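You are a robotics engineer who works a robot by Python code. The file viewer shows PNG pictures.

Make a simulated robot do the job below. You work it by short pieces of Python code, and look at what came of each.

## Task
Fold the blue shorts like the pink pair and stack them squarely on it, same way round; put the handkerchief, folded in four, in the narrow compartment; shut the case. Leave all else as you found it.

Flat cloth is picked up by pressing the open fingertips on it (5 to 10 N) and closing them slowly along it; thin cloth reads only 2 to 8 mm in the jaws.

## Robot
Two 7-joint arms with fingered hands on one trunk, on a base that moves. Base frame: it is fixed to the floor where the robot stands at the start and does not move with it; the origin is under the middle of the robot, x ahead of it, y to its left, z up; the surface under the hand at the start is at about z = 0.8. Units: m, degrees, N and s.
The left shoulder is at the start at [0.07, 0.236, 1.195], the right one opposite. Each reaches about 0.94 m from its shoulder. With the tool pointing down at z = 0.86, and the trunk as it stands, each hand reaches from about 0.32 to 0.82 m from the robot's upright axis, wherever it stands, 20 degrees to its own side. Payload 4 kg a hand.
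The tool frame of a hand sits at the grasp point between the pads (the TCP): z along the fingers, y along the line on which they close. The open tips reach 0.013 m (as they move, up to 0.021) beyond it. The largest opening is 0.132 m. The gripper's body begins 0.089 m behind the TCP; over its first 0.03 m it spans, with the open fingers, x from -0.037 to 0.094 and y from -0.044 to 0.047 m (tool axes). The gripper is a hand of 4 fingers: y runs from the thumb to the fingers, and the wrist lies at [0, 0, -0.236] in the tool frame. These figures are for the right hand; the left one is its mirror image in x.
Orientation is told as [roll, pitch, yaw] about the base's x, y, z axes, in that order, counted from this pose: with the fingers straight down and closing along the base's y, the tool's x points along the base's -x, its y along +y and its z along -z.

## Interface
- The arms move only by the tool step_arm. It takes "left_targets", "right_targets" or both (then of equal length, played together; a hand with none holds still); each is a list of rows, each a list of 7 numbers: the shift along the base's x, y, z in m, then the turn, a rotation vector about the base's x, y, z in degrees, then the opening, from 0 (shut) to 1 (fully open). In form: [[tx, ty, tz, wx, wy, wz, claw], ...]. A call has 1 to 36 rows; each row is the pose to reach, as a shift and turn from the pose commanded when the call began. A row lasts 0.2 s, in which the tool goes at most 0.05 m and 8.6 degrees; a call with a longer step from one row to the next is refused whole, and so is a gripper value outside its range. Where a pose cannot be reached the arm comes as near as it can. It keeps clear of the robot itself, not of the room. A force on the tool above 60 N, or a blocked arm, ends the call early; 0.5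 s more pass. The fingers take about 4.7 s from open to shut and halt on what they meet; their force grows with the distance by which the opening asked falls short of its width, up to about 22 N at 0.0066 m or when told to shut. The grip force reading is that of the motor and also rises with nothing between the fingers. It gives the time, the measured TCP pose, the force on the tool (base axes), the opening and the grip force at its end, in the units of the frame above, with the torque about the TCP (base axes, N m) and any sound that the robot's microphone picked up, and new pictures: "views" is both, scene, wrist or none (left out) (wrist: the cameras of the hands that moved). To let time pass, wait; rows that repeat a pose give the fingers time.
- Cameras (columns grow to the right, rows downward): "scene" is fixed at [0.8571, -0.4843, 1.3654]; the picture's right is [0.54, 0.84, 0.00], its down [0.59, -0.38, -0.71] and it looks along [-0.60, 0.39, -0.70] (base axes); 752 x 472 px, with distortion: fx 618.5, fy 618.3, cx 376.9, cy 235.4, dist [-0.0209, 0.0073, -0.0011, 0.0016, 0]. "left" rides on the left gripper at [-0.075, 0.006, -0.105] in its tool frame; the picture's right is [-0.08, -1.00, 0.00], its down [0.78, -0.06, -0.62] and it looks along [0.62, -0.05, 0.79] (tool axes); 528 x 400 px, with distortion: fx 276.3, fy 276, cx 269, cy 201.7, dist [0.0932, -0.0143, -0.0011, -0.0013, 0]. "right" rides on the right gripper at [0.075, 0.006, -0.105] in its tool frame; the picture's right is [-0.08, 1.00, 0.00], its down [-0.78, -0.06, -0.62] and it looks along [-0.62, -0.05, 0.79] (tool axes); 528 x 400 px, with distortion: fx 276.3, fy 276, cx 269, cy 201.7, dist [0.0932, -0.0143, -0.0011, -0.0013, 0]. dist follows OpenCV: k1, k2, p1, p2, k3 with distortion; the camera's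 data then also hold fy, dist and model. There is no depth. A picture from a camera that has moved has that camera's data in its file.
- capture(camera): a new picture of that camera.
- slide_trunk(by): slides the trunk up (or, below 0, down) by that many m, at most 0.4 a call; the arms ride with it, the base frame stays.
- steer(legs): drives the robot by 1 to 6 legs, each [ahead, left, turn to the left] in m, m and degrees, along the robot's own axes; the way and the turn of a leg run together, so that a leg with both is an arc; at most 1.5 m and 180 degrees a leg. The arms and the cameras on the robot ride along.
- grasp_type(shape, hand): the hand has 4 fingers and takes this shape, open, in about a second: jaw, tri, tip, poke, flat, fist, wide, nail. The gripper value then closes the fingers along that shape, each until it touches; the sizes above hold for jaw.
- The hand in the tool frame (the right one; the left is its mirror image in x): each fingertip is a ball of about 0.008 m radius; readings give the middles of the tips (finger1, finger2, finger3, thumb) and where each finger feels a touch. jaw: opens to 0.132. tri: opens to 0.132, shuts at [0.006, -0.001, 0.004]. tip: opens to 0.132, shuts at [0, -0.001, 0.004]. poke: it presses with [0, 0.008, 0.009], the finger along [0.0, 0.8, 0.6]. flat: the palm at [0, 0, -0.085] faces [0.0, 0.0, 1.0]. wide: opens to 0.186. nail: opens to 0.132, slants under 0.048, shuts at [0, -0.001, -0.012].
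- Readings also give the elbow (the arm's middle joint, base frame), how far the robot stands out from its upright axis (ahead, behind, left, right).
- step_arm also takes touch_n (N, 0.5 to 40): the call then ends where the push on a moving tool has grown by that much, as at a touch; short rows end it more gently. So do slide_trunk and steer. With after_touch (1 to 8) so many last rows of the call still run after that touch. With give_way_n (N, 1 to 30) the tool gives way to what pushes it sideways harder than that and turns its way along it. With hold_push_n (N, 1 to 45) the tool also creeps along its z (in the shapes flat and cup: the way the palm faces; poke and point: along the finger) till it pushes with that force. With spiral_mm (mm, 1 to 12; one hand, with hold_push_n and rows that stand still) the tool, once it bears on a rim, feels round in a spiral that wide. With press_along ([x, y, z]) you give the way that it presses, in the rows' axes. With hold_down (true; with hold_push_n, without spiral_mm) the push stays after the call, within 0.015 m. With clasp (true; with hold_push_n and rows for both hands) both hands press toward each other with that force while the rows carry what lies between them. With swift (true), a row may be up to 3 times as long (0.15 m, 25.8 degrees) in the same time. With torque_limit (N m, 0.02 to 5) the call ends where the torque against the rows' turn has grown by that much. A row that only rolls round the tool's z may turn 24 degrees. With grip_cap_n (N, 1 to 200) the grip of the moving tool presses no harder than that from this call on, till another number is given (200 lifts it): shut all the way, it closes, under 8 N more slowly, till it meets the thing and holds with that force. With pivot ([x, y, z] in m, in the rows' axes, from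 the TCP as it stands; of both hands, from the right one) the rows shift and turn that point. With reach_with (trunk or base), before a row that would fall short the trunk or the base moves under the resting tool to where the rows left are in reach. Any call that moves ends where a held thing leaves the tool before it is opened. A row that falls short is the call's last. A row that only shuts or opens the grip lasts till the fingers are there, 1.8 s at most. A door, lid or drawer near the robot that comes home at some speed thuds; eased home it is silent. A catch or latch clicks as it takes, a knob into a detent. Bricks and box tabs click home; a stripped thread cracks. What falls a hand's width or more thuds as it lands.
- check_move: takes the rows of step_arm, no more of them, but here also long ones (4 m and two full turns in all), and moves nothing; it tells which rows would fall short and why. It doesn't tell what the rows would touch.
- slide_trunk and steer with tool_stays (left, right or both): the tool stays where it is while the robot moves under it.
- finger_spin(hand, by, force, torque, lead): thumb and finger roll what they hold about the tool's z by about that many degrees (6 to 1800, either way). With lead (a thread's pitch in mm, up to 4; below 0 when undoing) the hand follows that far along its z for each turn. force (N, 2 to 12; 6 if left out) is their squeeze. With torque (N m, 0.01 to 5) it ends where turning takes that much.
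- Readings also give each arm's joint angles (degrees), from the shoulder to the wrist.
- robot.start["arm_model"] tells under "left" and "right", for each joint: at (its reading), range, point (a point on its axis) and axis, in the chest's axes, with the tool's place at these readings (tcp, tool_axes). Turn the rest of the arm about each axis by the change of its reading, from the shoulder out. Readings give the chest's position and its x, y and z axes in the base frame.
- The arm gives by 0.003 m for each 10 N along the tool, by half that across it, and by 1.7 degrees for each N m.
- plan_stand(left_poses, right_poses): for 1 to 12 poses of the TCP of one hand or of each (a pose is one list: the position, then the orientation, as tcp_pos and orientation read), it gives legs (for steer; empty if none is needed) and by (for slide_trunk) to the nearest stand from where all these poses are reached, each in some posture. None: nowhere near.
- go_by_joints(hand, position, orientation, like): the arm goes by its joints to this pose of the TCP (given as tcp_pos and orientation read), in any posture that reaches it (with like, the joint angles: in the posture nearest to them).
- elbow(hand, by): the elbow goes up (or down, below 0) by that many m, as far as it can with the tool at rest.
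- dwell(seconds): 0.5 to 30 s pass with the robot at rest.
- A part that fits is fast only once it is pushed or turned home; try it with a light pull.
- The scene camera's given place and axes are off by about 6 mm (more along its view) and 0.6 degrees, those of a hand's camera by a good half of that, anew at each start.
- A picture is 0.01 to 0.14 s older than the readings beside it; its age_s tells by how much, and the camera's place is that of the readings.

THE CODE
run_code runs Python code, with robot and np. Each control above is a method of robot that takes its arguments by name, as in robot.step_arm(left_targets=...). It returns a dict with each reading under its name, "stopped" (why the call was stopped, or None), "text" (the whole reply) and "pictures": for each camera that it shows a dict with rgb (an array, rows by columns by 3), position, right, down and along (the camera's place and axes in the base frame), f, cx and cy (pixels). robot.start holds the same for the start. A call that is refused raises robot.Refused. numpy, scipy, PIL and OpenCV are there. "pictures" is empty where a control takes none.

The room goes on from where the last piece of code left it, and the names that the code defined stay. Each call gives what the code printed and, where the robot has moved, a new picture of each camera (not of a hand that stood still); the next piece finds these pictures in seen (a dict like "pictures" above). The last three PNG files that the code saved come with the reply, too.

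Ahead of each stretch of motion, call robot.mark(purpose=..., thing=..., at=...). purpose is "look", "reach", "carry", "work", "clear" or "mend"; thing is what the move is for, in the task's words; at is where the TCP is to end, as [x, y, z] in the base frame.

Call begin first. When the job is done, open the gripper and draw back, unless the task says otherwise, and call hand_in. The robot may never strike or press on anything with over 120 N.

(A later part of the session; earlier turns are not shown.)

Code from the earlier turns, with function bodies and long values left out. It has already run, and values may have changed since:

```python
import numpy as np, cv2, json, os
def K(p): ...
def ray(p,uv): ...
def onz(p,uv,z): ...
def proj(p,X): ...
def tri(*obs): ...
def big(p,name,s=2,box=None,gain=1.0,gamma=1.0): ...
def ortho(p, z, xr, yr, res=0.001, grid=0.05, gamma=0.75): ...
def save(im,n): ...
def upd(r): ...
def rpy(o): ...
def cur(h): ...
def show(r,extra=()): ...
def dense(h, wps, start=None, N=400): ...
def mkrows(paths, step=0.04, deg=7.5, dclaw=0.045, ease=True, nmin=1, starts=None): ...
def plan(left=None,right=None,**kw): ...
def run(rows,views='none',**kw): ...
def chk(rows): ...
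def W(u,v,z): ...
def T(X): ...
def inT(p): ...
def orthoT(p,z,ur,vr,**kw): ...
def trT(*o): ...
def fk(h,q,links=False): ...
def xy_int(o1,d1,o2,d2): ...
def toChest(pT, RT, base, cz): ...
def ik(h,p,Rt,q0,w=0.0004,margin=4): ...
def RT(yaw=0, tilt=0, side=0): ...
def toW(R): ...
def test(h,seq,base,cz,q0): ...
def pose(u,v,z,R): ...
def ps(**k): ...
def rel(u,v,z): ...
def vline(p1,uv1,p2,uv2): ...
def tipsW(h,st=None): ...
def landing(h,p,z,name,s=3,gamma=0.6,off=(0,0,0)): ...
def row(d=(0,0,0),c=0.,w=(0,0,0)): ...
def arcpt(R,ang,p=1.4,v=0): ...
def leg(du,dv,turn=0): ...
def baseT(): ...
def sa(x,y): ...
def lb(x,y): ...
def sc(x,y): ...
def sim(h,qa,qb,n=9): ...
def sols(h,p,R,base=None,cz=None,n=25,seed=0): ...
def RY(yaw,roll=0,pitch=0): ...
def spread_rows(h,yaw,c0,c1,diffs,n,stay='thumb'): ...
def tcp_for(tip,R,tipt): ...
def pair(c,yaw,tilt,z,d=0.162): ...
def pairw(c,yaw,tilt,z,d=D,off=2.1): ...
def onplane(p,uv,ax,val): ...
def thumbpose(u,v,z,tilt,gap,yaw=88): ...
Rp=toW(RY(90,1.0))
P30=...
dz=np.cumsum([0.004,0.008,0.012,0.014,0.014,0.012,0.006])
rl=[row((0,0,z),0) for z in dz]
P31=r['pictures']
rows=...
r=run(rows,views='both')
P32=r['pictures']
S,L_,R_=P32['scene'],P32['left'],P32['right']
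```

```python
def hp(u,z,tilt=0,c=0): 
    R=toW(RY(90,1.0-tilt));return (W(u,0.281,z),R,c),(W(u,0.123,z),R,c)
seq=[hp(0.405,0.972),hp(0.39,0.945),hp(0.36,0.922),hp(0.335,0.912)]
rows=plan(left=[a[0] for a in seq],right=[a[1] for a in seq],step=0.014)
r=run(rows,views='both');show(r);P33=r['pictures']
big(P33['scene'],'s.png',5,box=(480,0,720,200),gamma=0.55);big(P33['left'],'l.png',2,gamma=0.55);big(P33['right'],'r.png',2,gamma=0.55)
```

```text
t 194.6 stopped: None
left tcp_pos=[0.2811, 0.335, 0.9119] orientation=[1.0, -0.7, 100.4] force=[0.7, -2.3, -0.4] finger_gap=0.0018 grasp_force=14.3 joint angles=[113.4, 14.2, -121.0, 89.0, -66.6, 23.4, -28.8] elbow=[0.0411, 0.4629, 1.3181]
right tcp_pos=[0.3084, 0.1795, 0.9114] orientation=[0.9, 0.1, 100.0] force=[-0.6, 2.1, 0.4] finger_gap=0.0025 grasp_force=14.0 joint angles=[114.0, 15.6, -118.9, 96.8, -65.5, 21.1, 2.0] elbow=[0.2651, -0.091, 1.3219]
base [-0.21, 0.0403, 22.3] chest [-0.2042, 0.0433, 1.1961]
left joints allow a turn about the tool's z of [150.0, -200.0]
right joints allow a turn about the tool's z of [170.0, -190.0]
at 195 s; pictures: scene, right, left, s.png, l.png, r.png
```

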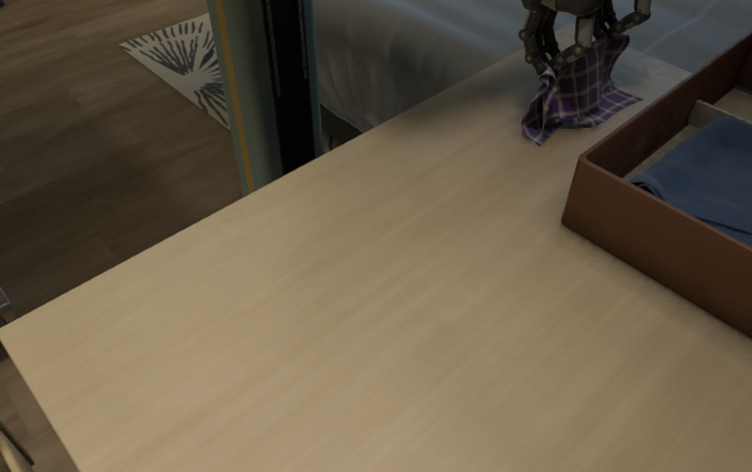

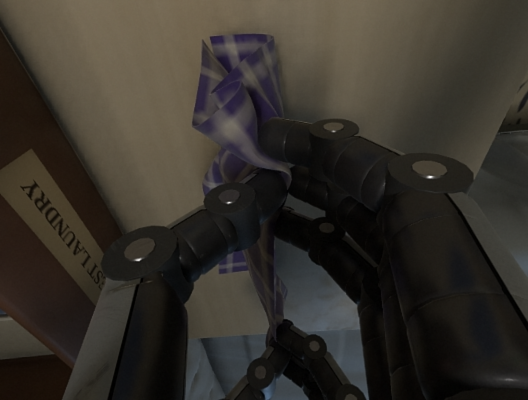

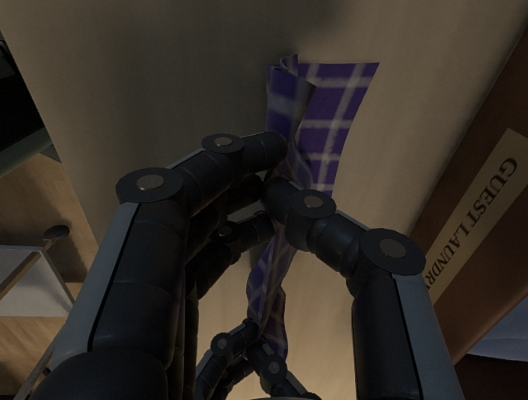

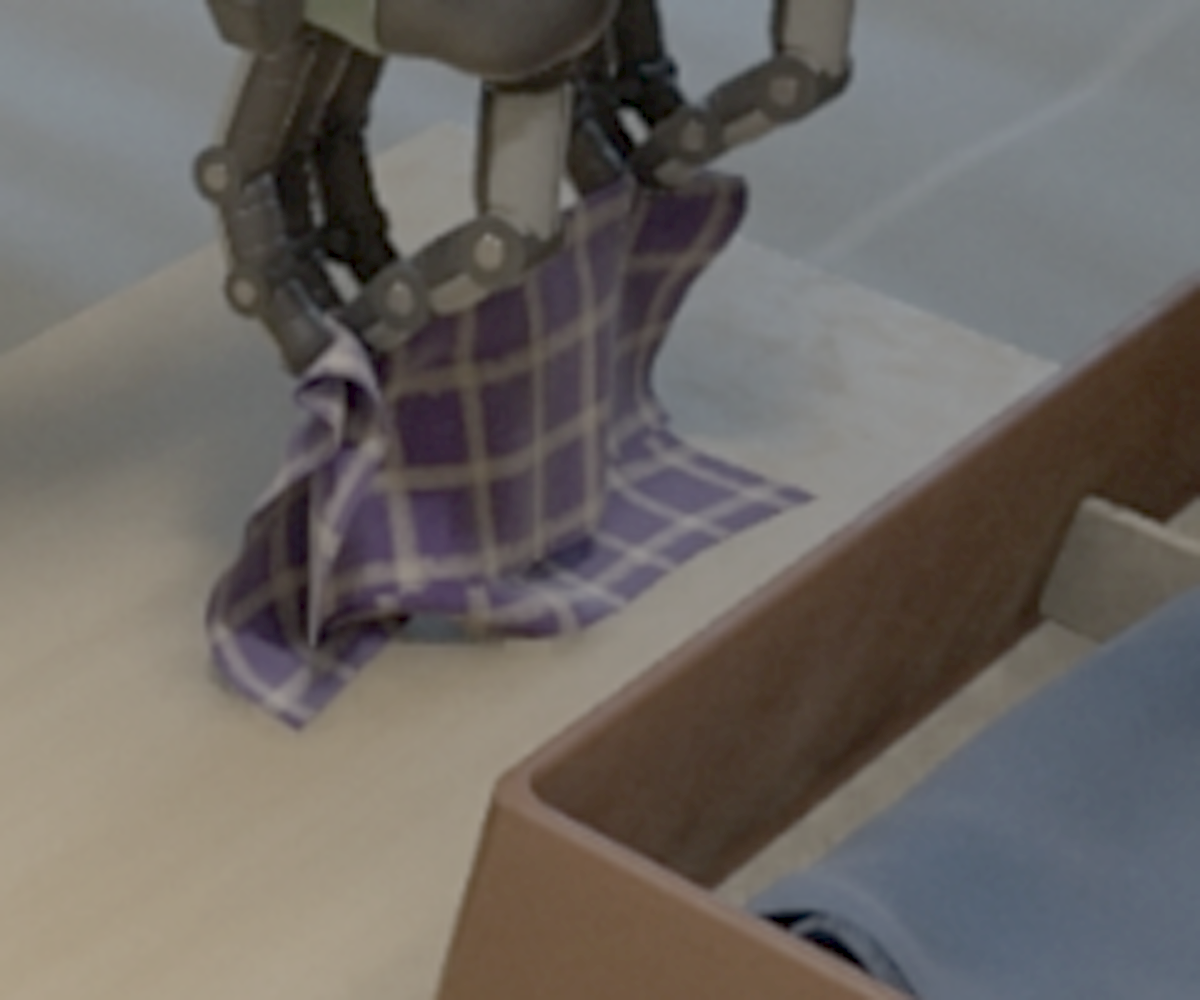

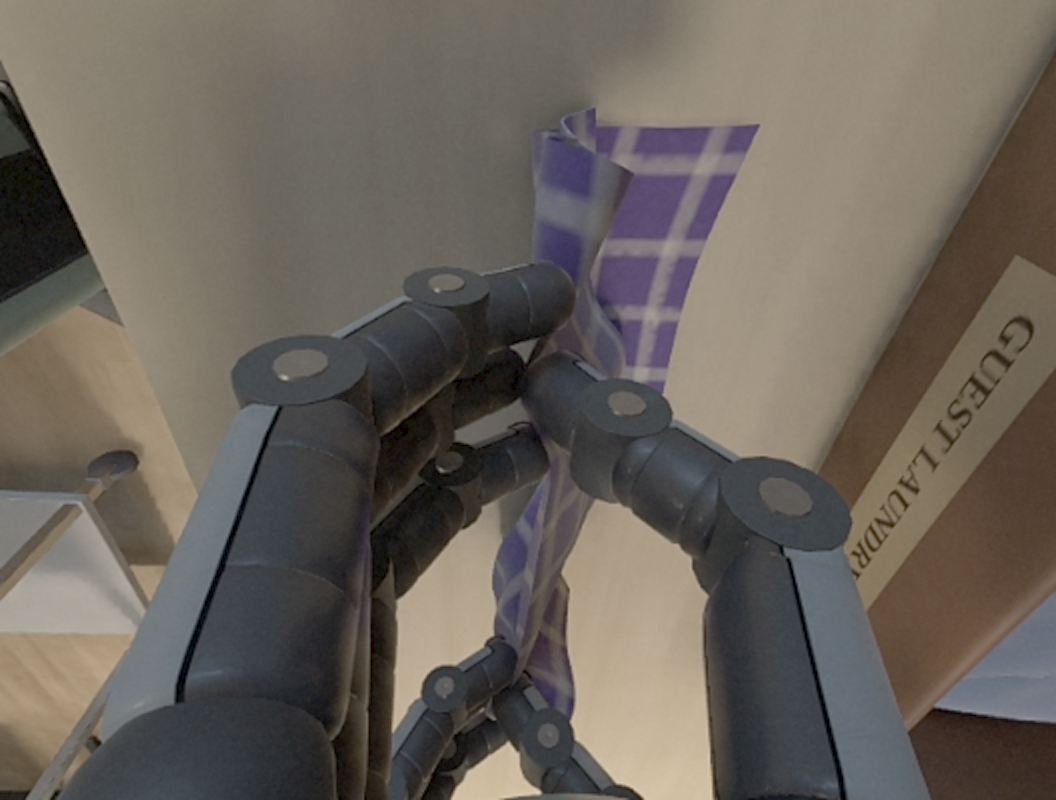

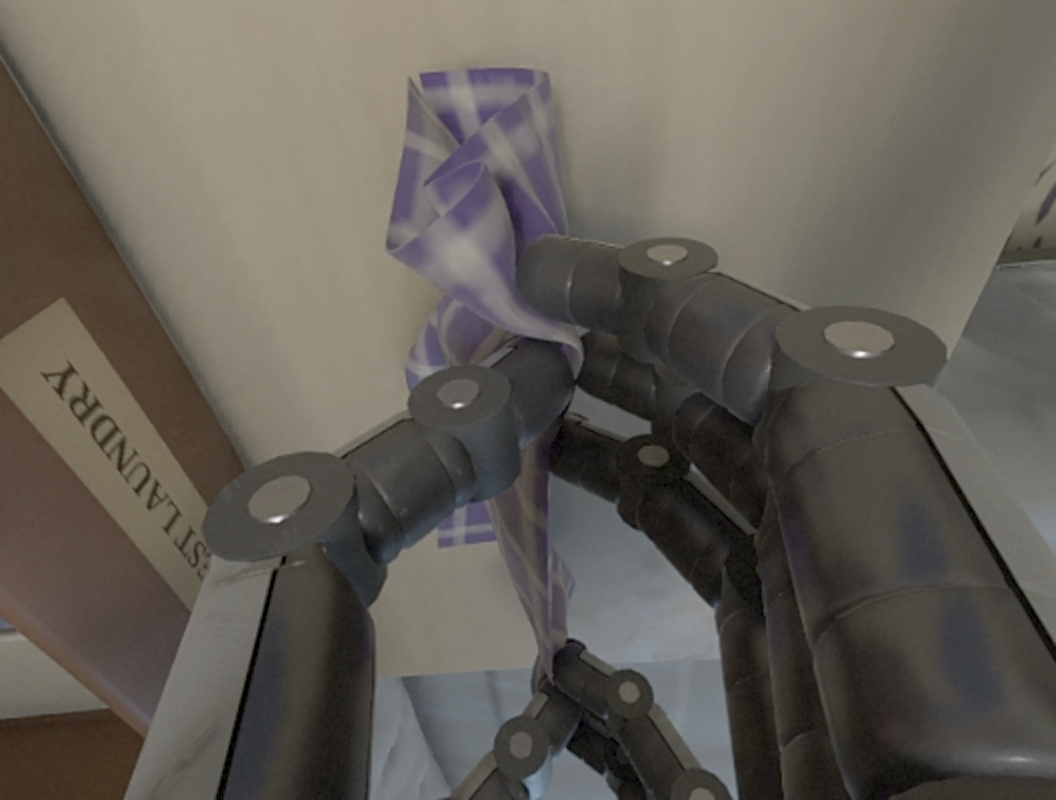

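```python
S,L_,R_=P33['scene'],P33['left'],P33['right']
print('long R corner',T(onz(S,(539.5,145),0.804)).round(3),T(onz(R_,(210,36),0.804)).round(3))
print('long L corner',T(onz(S,(643,99),0.804)).round(3),T(onz(L_,(379.5,62.5),0.804)).round(3))
print('long mid',[T(onz(S,uv,0.804)).round(3) for uv in [(605,120),(592,126),(562,124)]])
print('short R corner',trT((S,(542.5,129.5)),(R_,(204,39))))
print('short L corner',trT((S,(612,85)),(L_,(297,54))))
print('short bulge',trT((S,(598,106)),(L_,(312,180))))
a=orthoT(S,0.803,(0.2,0.5),(0.02,0.39),gamma=0.55,res=0.0005)
save(a,'o.png')
big(L_,'l.png',7,box=(240,40,400,200),gamma=0.5)
```

```text
long R corner [0.361 0.079 0.804] [0.367 0.076 0.804]
long L corner [0.4   0.314 0.804] [0.405 0.318 0.804]
long mid [array([0.391, 0.212, 0.804]), array([0.387, 0.182, 0.804]), array([0.351, 0.152, 0.804])]
short R corner (array([0.3646, 0.0724, 0.8375]), [np.float64(0.4), np.float64(0.9)])
short L corner (array([0.3442, 0.3169, 0.8038]), [np.float64(3.1), np.float64(7.7)])
short bulge (array([0.3713, 0.2252, 0.8138]), [np.float64(2.6), np.float64(4.6)])
at 195 s; pictures: o.png, l.png
```

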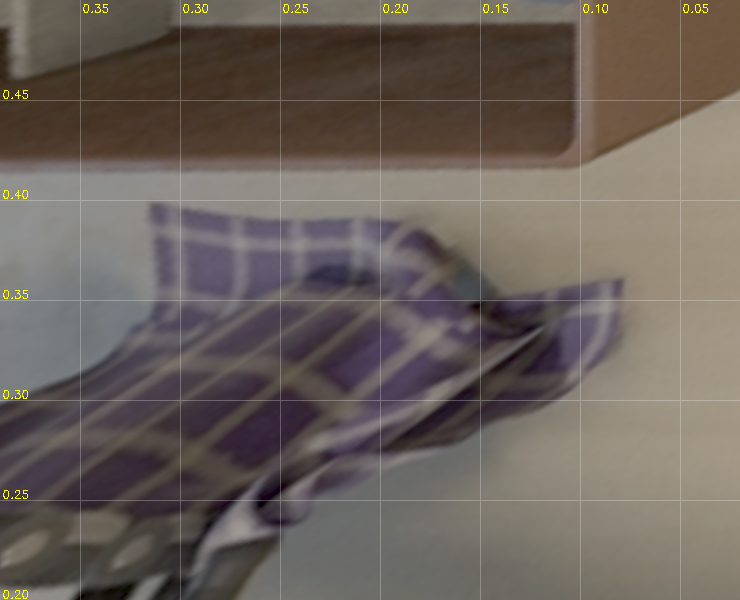

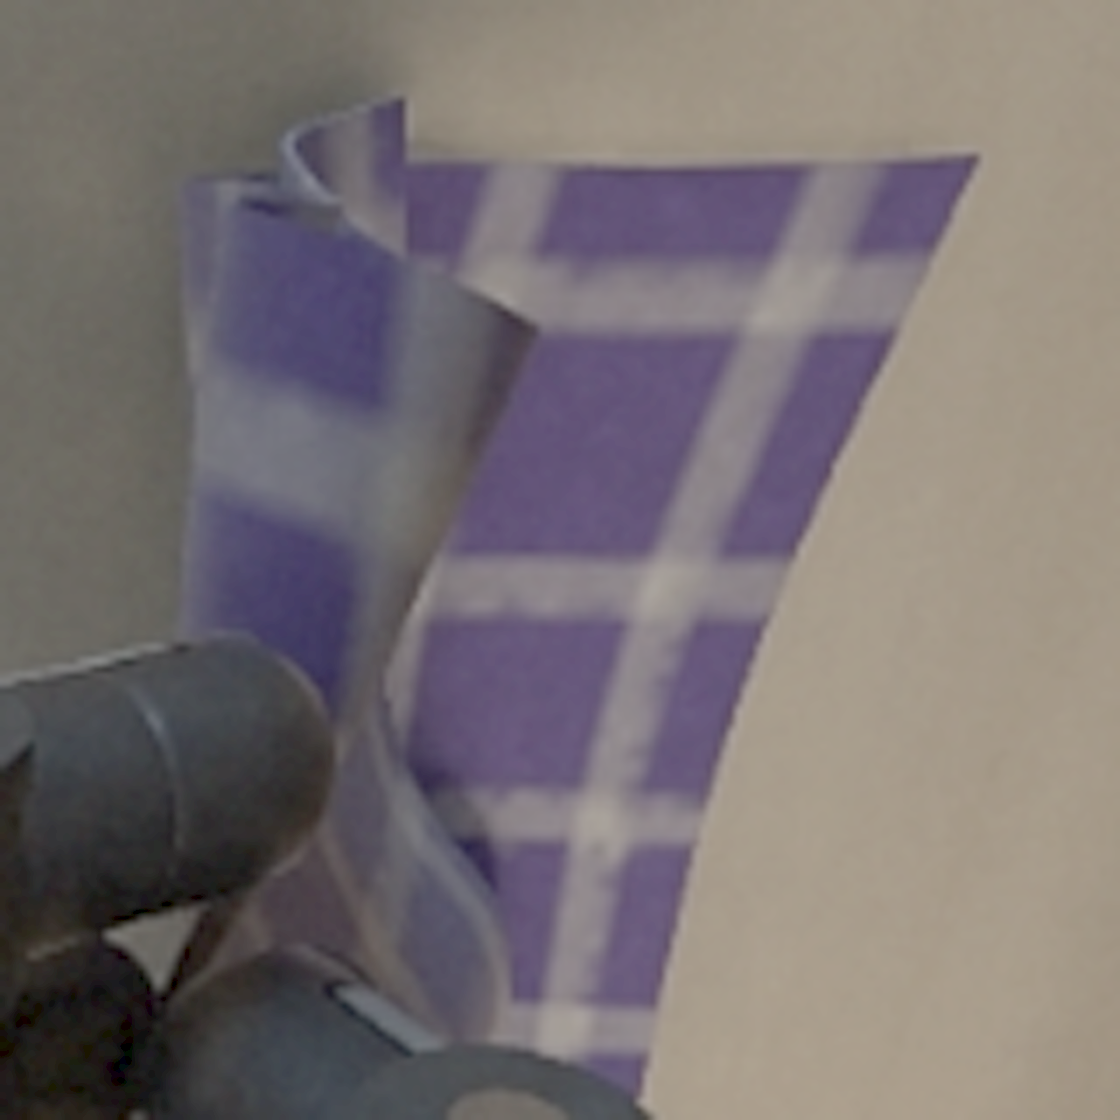

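```python
def hq(ul,zl,ur,zr,tilt=0,c=0,d=0.1575,vm=0.202):
    dv=np.sqrt(d*d-(ul-ur)**2-(zl-zr)**2);yaw=90-0.6*np.degrees(np.arctan2(ul-ur,dv))
    R=toW(RY(yaw,1.0-tilt));return (W(ul,vm+dv/2,zl),R,c),(W(ur,vm-dv/2,zr),R,c)
seq=[hq(0.36,0.923,0.34,0.912),hq(0.388,0.918,0.347,0.905),hq(0.383,0.90,0.346,0.888),hq(0.365,0.876,0.335,0.868)]
rows=plan(left=[a[0] for a in seq],right=[a[1] for a in seq],step=0.013)
r=run(rows,views='both');show(r);P34=r['pictures']
big(P34['scene'],'s.png',5,box=(480,0,720,200),gamma=0.55);big(P34['left'],'l.png',2,gamma=0.55);big(P34['right'],'r.png',2,gamma=0.55)
```

```text
t 197.1 stopped: None
left tcp_pos=[0.3104, 0.3384, 0.8763] orientation=[1.2, 0.3, 93.2] force=[-0.1, -2.1, -0.3] finger_gap=0.0017 grasp_force=14.2 joint angles=[109.0, 10.2, -124.0, 79.9, -63.4, 24.4, -39.6] elbow=[0.0611, 0.4461, 1.2919]
right tcp_pos=[0.308, 0.181, 0.8679] orientation=[1.3, 0.0, 93.4] force=[-0.2, 2.1, 0.5] finger_gap=0.0025 grasp_force=13.9 joint angles=[108.6, 15.3, -119.3, 95.1, -64.1, 16.8, 7.8] elbow=[0.2749, -0.0849, 1.2909]
base [-0.21, 0.0403, 22.3] chest [-0.2041, 0.0434, 1.1961]
left joints allow a turn about the tool's z of [140.0, -220.0]
right joints allow a turn about the tool's z of [170.0, -190.0]
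at 197 s; pictures: scene, right, left, s.png, l.png, r.png
```

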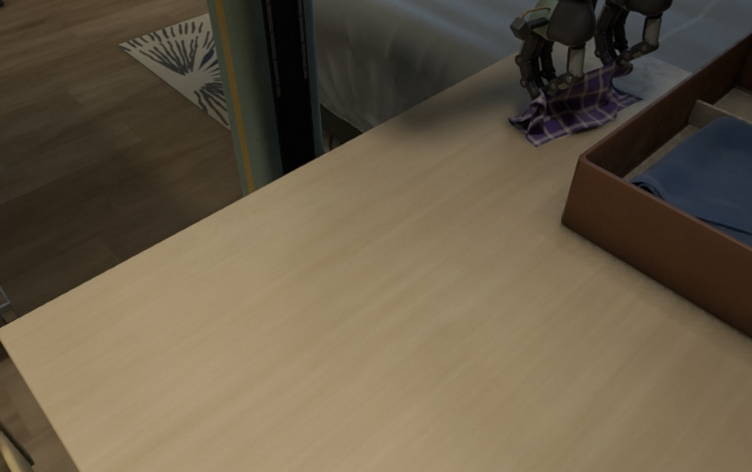

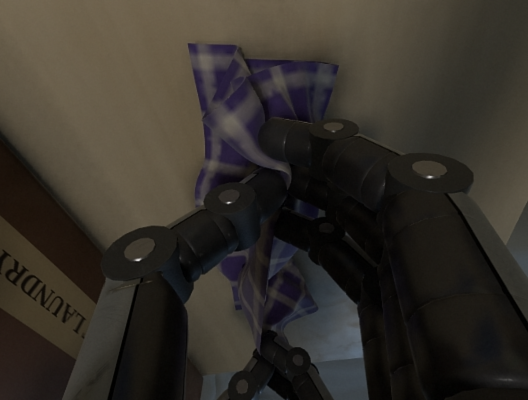

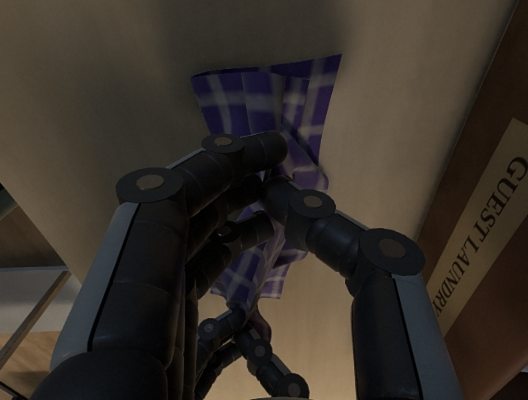

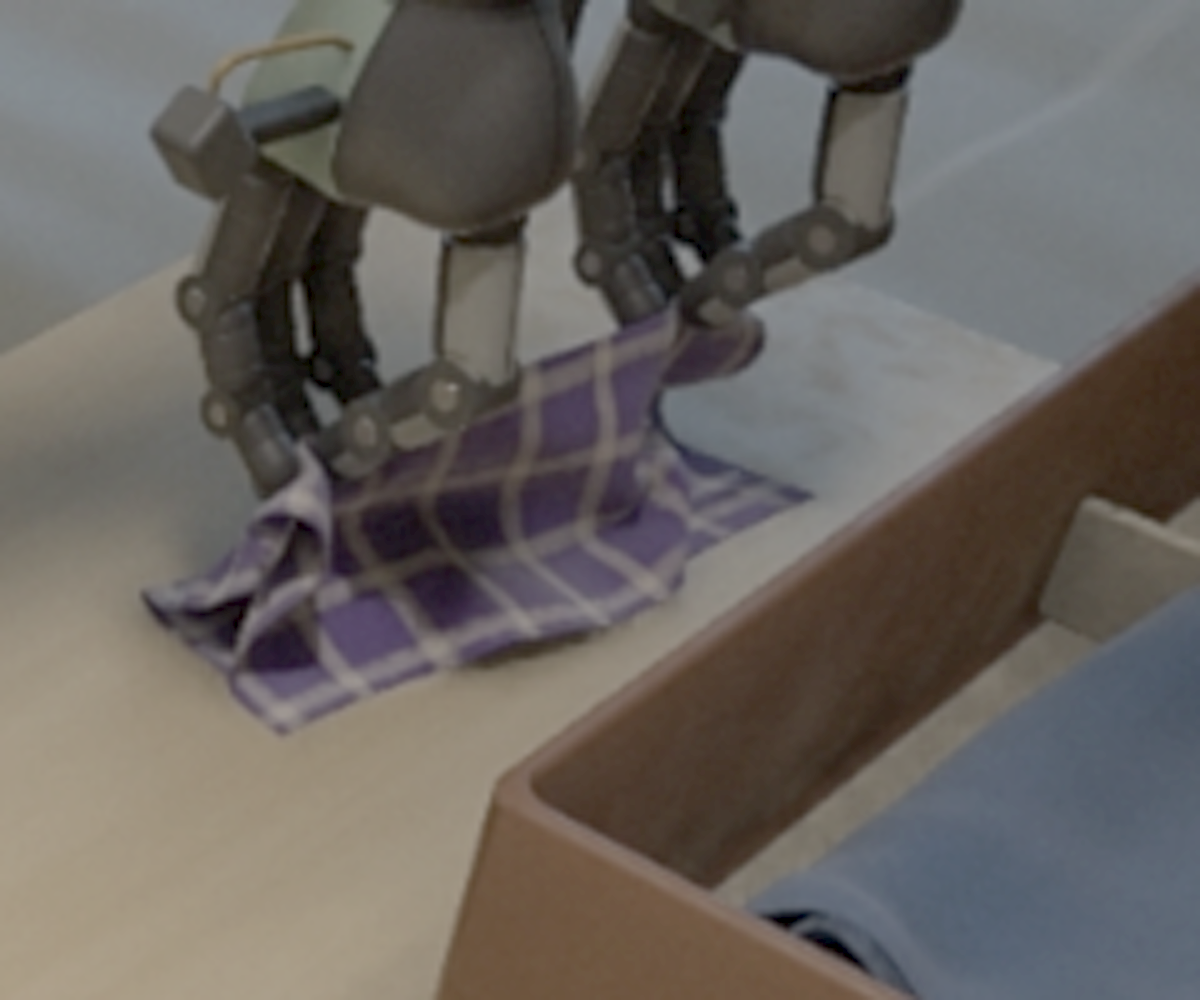

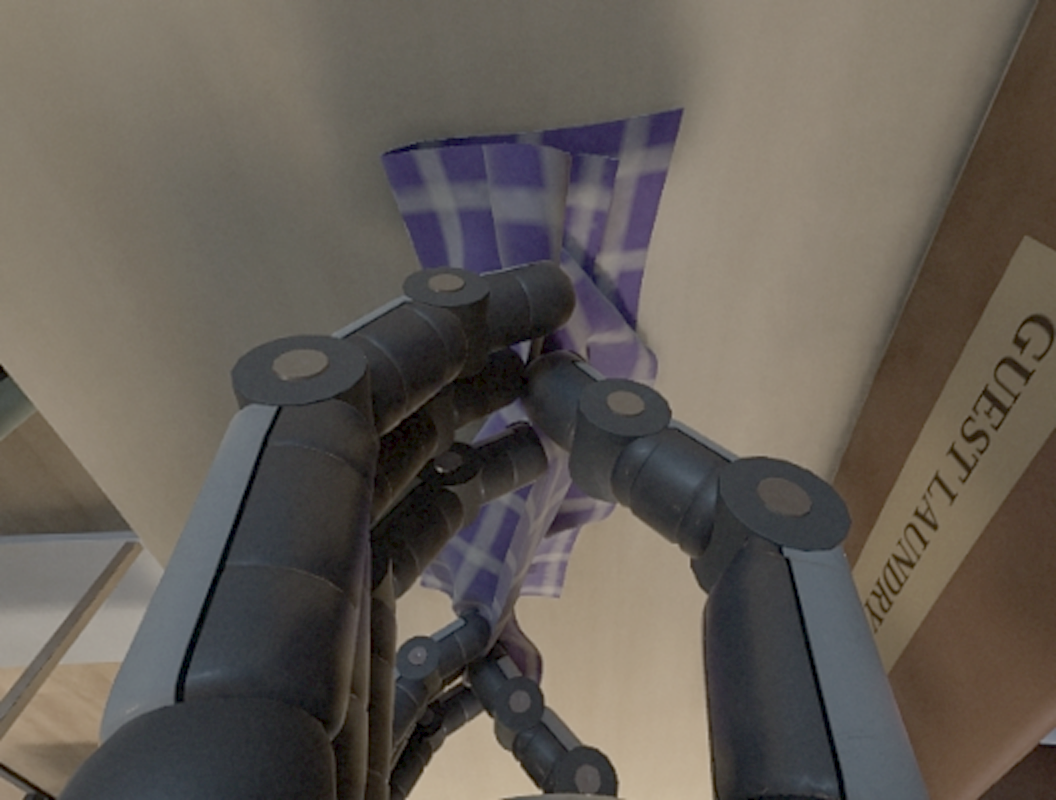

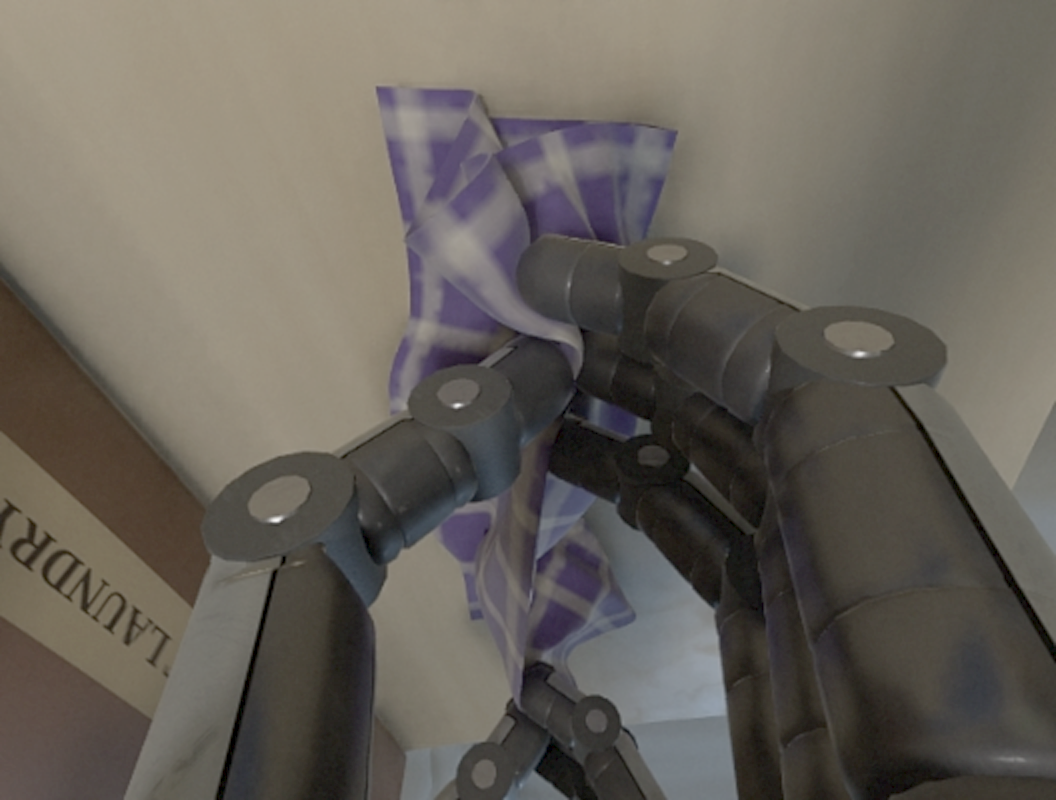

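```python
seq=[hq(0.338,0.85,0.312,0.846,3),hq(0.312,0.83,0.288,0.83,8)]
rows=plan(left=[a[0] for a in seq],right=[a[1] for a in seq],step=0.012)
r=run(rows,views='both');show(r);P35=r['pictures']
big(P35['scene'],'s.png',5,box=(460,0,700,200),gamma=0.55);big(P35['left'],'l.png',2,gamma=0.55);big(P35['right'],'r.png',2,gamma=0.55)
```

```text
t 199.2 stopped: None
left tcp_pos=[0.2586, 0.3296, 0.8298] orientation=[-7.0, 0.3, 94.7] force=[0.2, -1.4, -0.3] finger_gap=0.0017 grasp_force=14.3 joint angles=[107.1, 19.6, -124.0, 101.2, -56.0, 4.2, -27.6] elbow=[0.0329, 0.4949, 1.278]
right tcp_pos=[0.2627, 0.1726, 0.8298] orientation=[-7.0, 0.1, 94.8] force=[-0.2, 1.7, 0.3] finger_gap=0.0025 grasp_force=13.4 joint angles=[106.8, 13.5, -120.8, 108.2, -62.3, 0.8, 19.7] elbow=[0.2749, -0.0729, 1.28]
base [-0.21, 0.0403, 22.3] chest [-0.2044, 0.0434, 1.1958]
left joints allow a turn about the tool's z of [150.0, -210.0]
right joints allow a turn about the tool's z of [160.0, -200.0]
at 199 s; pictures: scene, right, left, s.png, l.png, r.png
```

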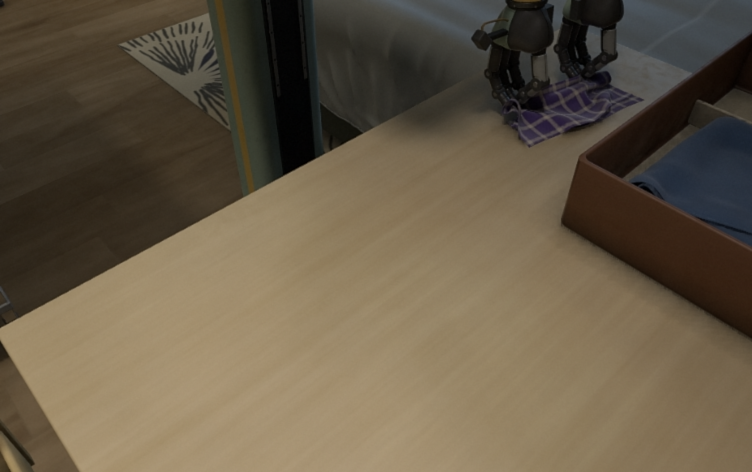

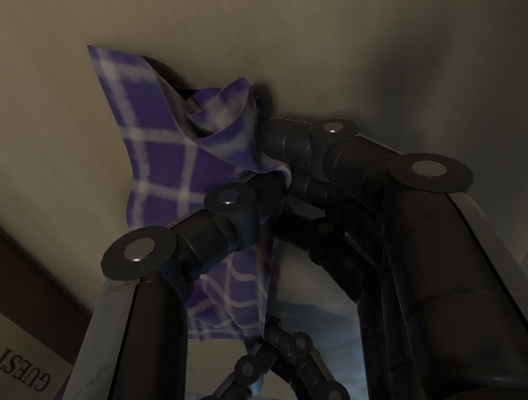

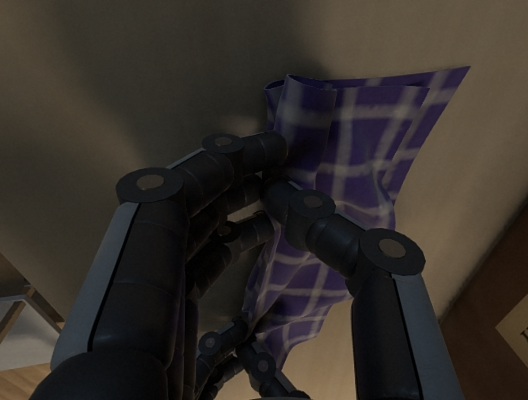

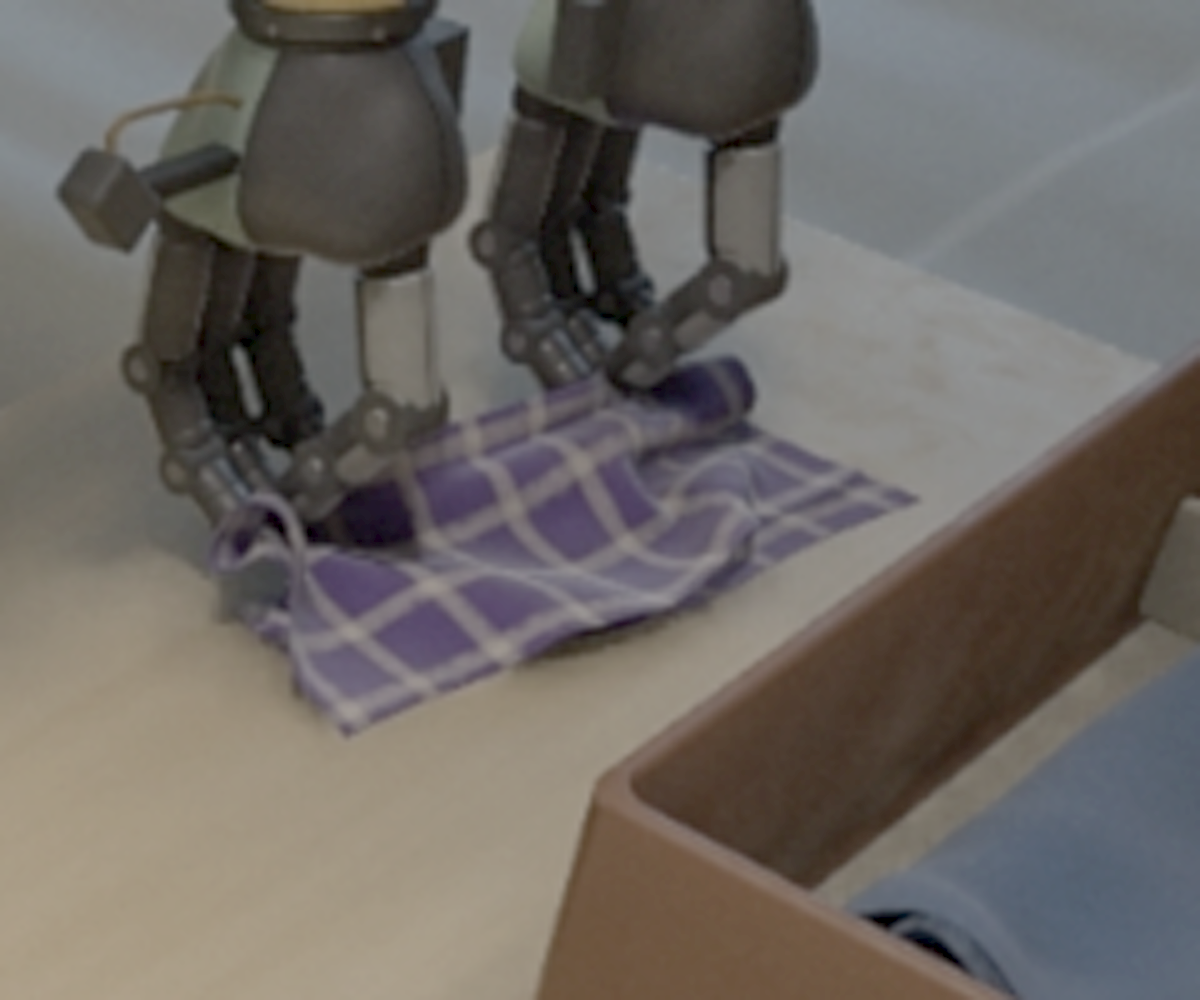

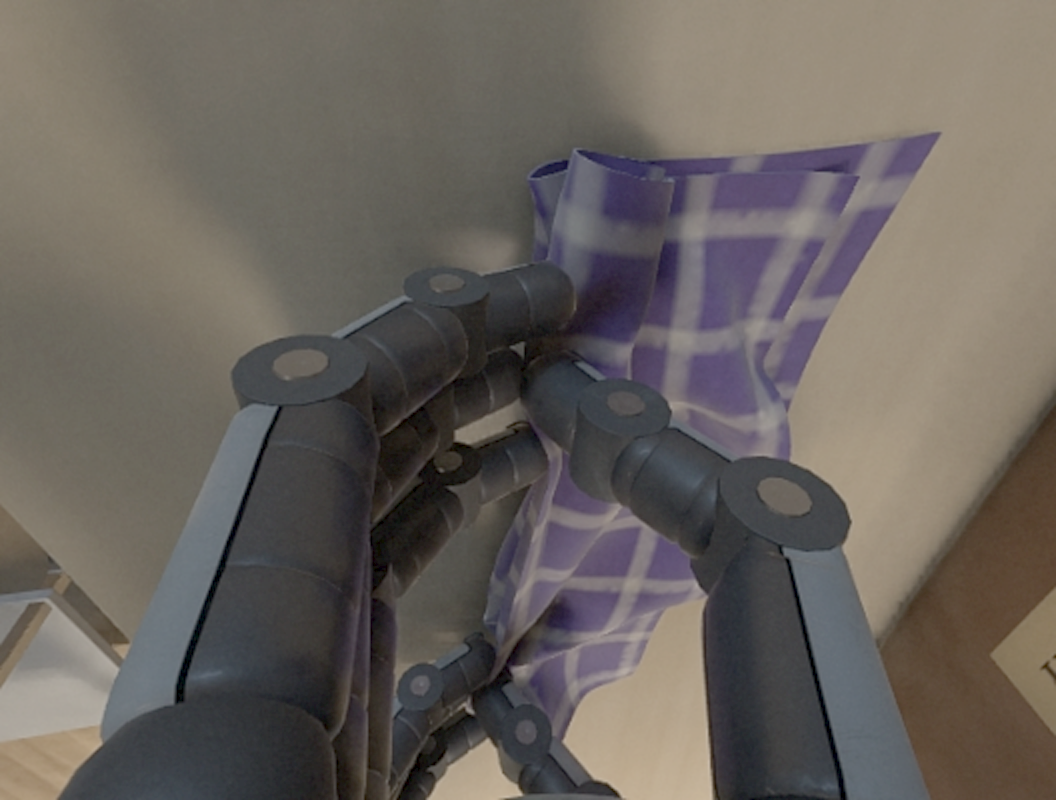

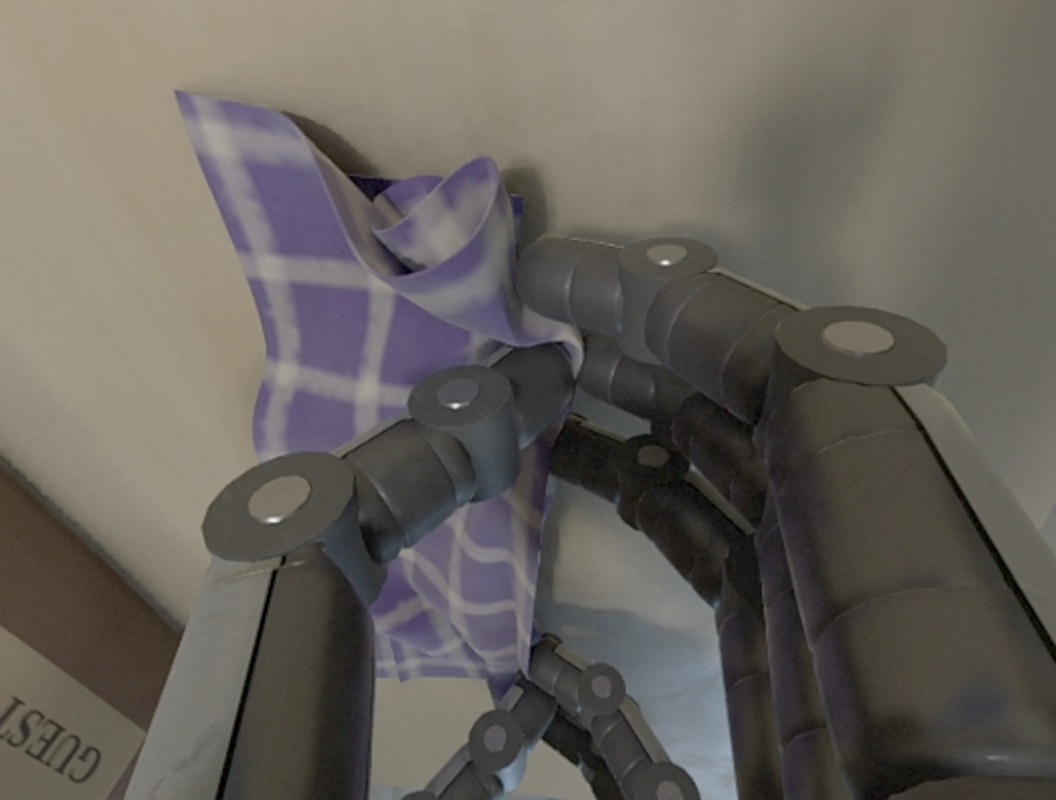

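```python
robot.mark(purpose='clear',thing='handkerchief',at=list(W(0.31,0.28,0.90)))
seq=[hq(0.308,0.831,0.284,0.831,6,0.16),hq(0.306,0.845,0.282,0.845,2,0.36),hq(0.315,0.90,0.295,0.90,0,0.55)]
rows=plan(left=[a[0] for a in seq],right=[a[1] for a in seq],step=0.02,dclaw=0.04)
r=run(rows,views='both');show(r);P36=r['pictures']
big(P36['scene'],'s.png',5,box=(460,0,700,200),gamma=0.55);big(P36['left'],'l.png',2,gamma=0.55);big(P36['right'],'r.png',2,gamma=0.55)
```

```text
t 202.8 stopped: None
left tcp_pos=[0.2618, 0.331, 0.9004] orientation=[1.1, -0.2, 95.6] force=[0.1, -0.6, -0.4] finger_gap=0.0692 grasp_force=0.1 joint angles=[113.0, 16.6, -120.8, 94.3, -65.3, 20.8, -30.8] elbow=[0.034, 0.475, 1.3139]
right tcp_pos=[0.2683, 0.1728, 0.9005] orientation=[1.0, -0.3, 95.3] force=[-0.4, 0.2, 0.1] finger_gap=0.0701 grasp_force=0.1 joint angles=[112.4, 17.6, -115.7, 104.9, -66.2, 16.6, 12.9] elbow=[0.27, -0.101, 1.3131]
base [-0.21, 0.0403, 22.3] chest [-0.2043, 0.0432, 1.1958]
left joints allow a turn about the tool's z of [150.0, -210.0]
right joints allow a turn about the tool's z of [160.0, -200.0]
at 203 s; pictures: scene, right, left, s.png, l.png, r.png
```

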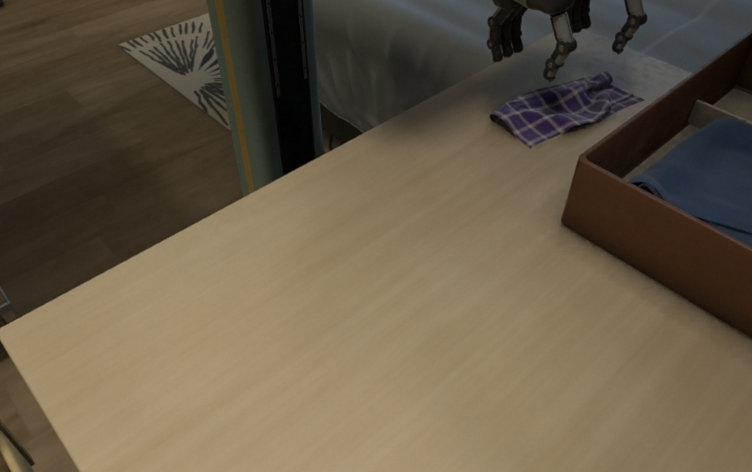

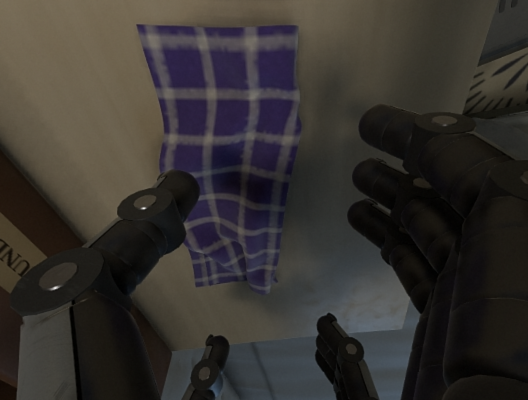

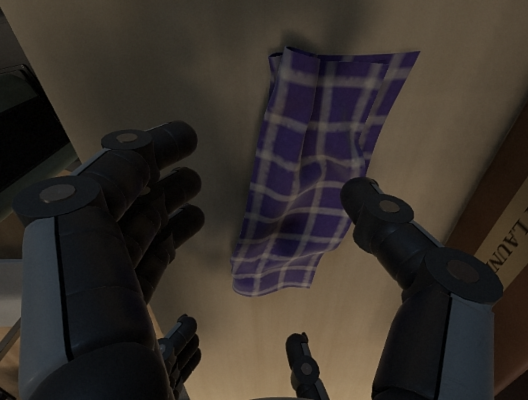

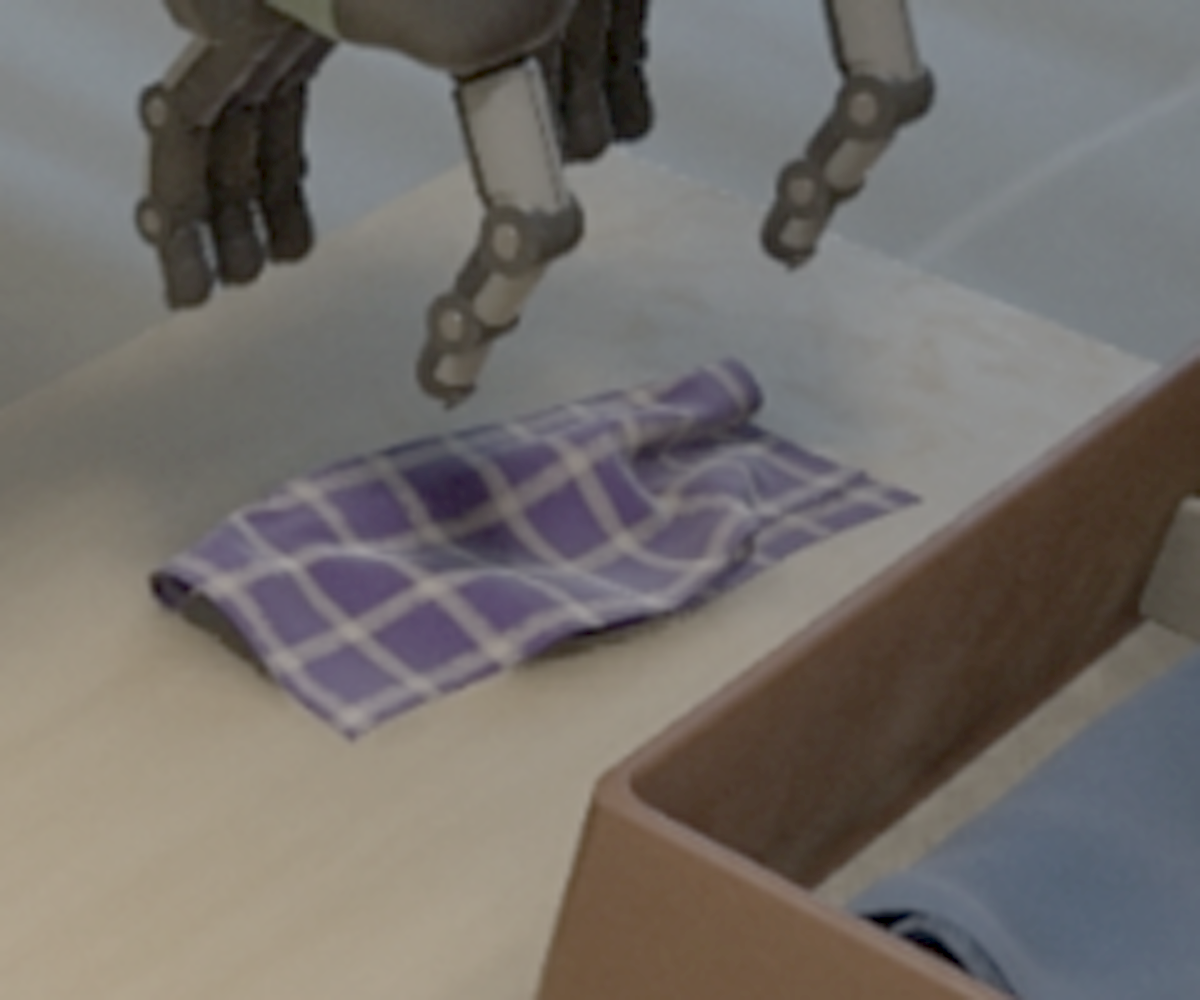

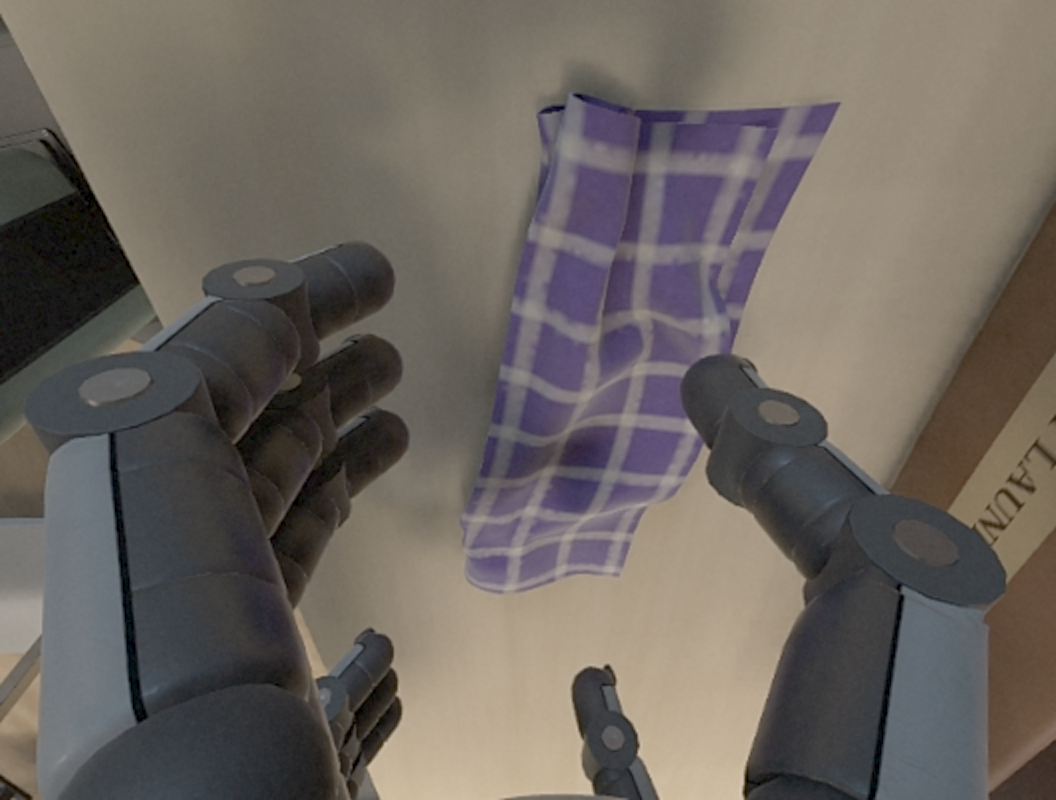

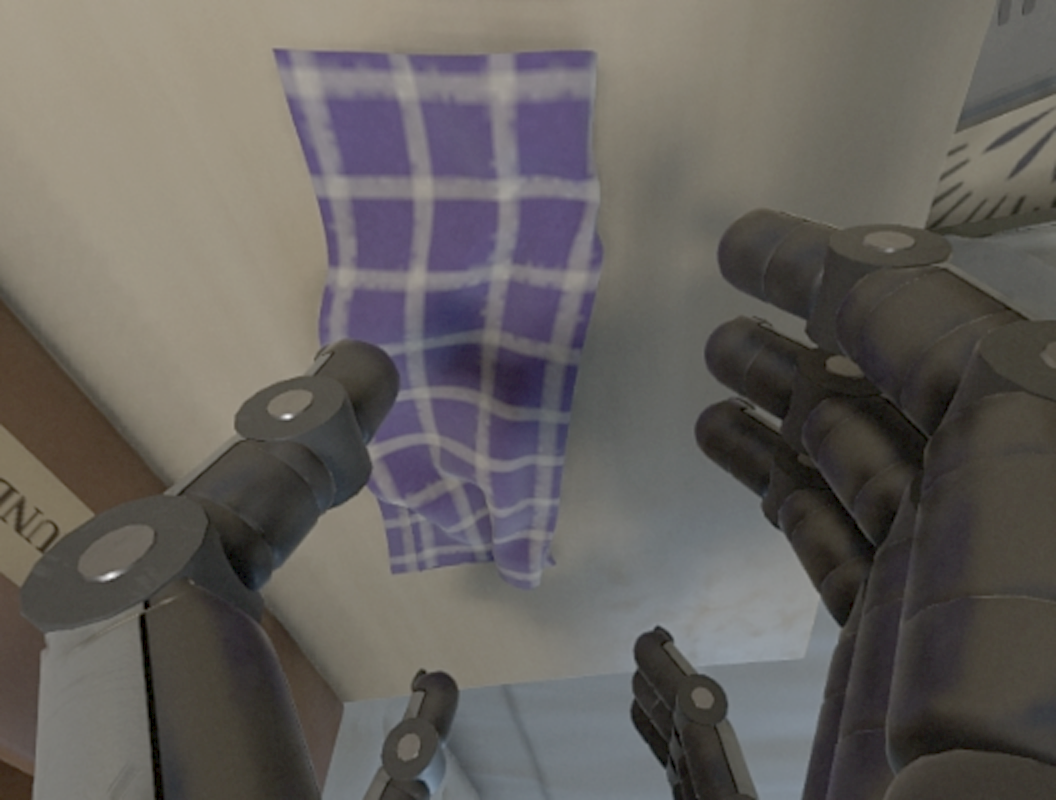

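```python
S,L_,R_=P36['scene'],P36['left'],P36['right']
ims=[orthoT(p,0.806,(0.22,0.44),(0.03,0.36),gamma=0.55,res=0.0004,grid=0.02) for p in (L_,R_)]
save(np.vstack(ims),'o.png')
print('top R corner',trT((S,(530,147.5)),(R_,(137,24.5))))
print('top L corner',T(onz(L_,(389,63),0.806)).round(3),'bottom L',T(onz(L_,(420,51),0.804)).round(3))
big(S,'s.png',10,box=(480,60,600,160),gamma=0.5)
big(L_,'l.png',6,box=(220,30,430,220),gamma=0.5)
```

```text
top R corner (array([0.3585, 0.0603, 0.8077]), [np.float64(1.1), np.float64(2.8)])
top L corner [0.389 0.313 0.806] bottom L [0.407 0.318 0.804]
at 203 s; pictures: o.png, s.png, l.png
```

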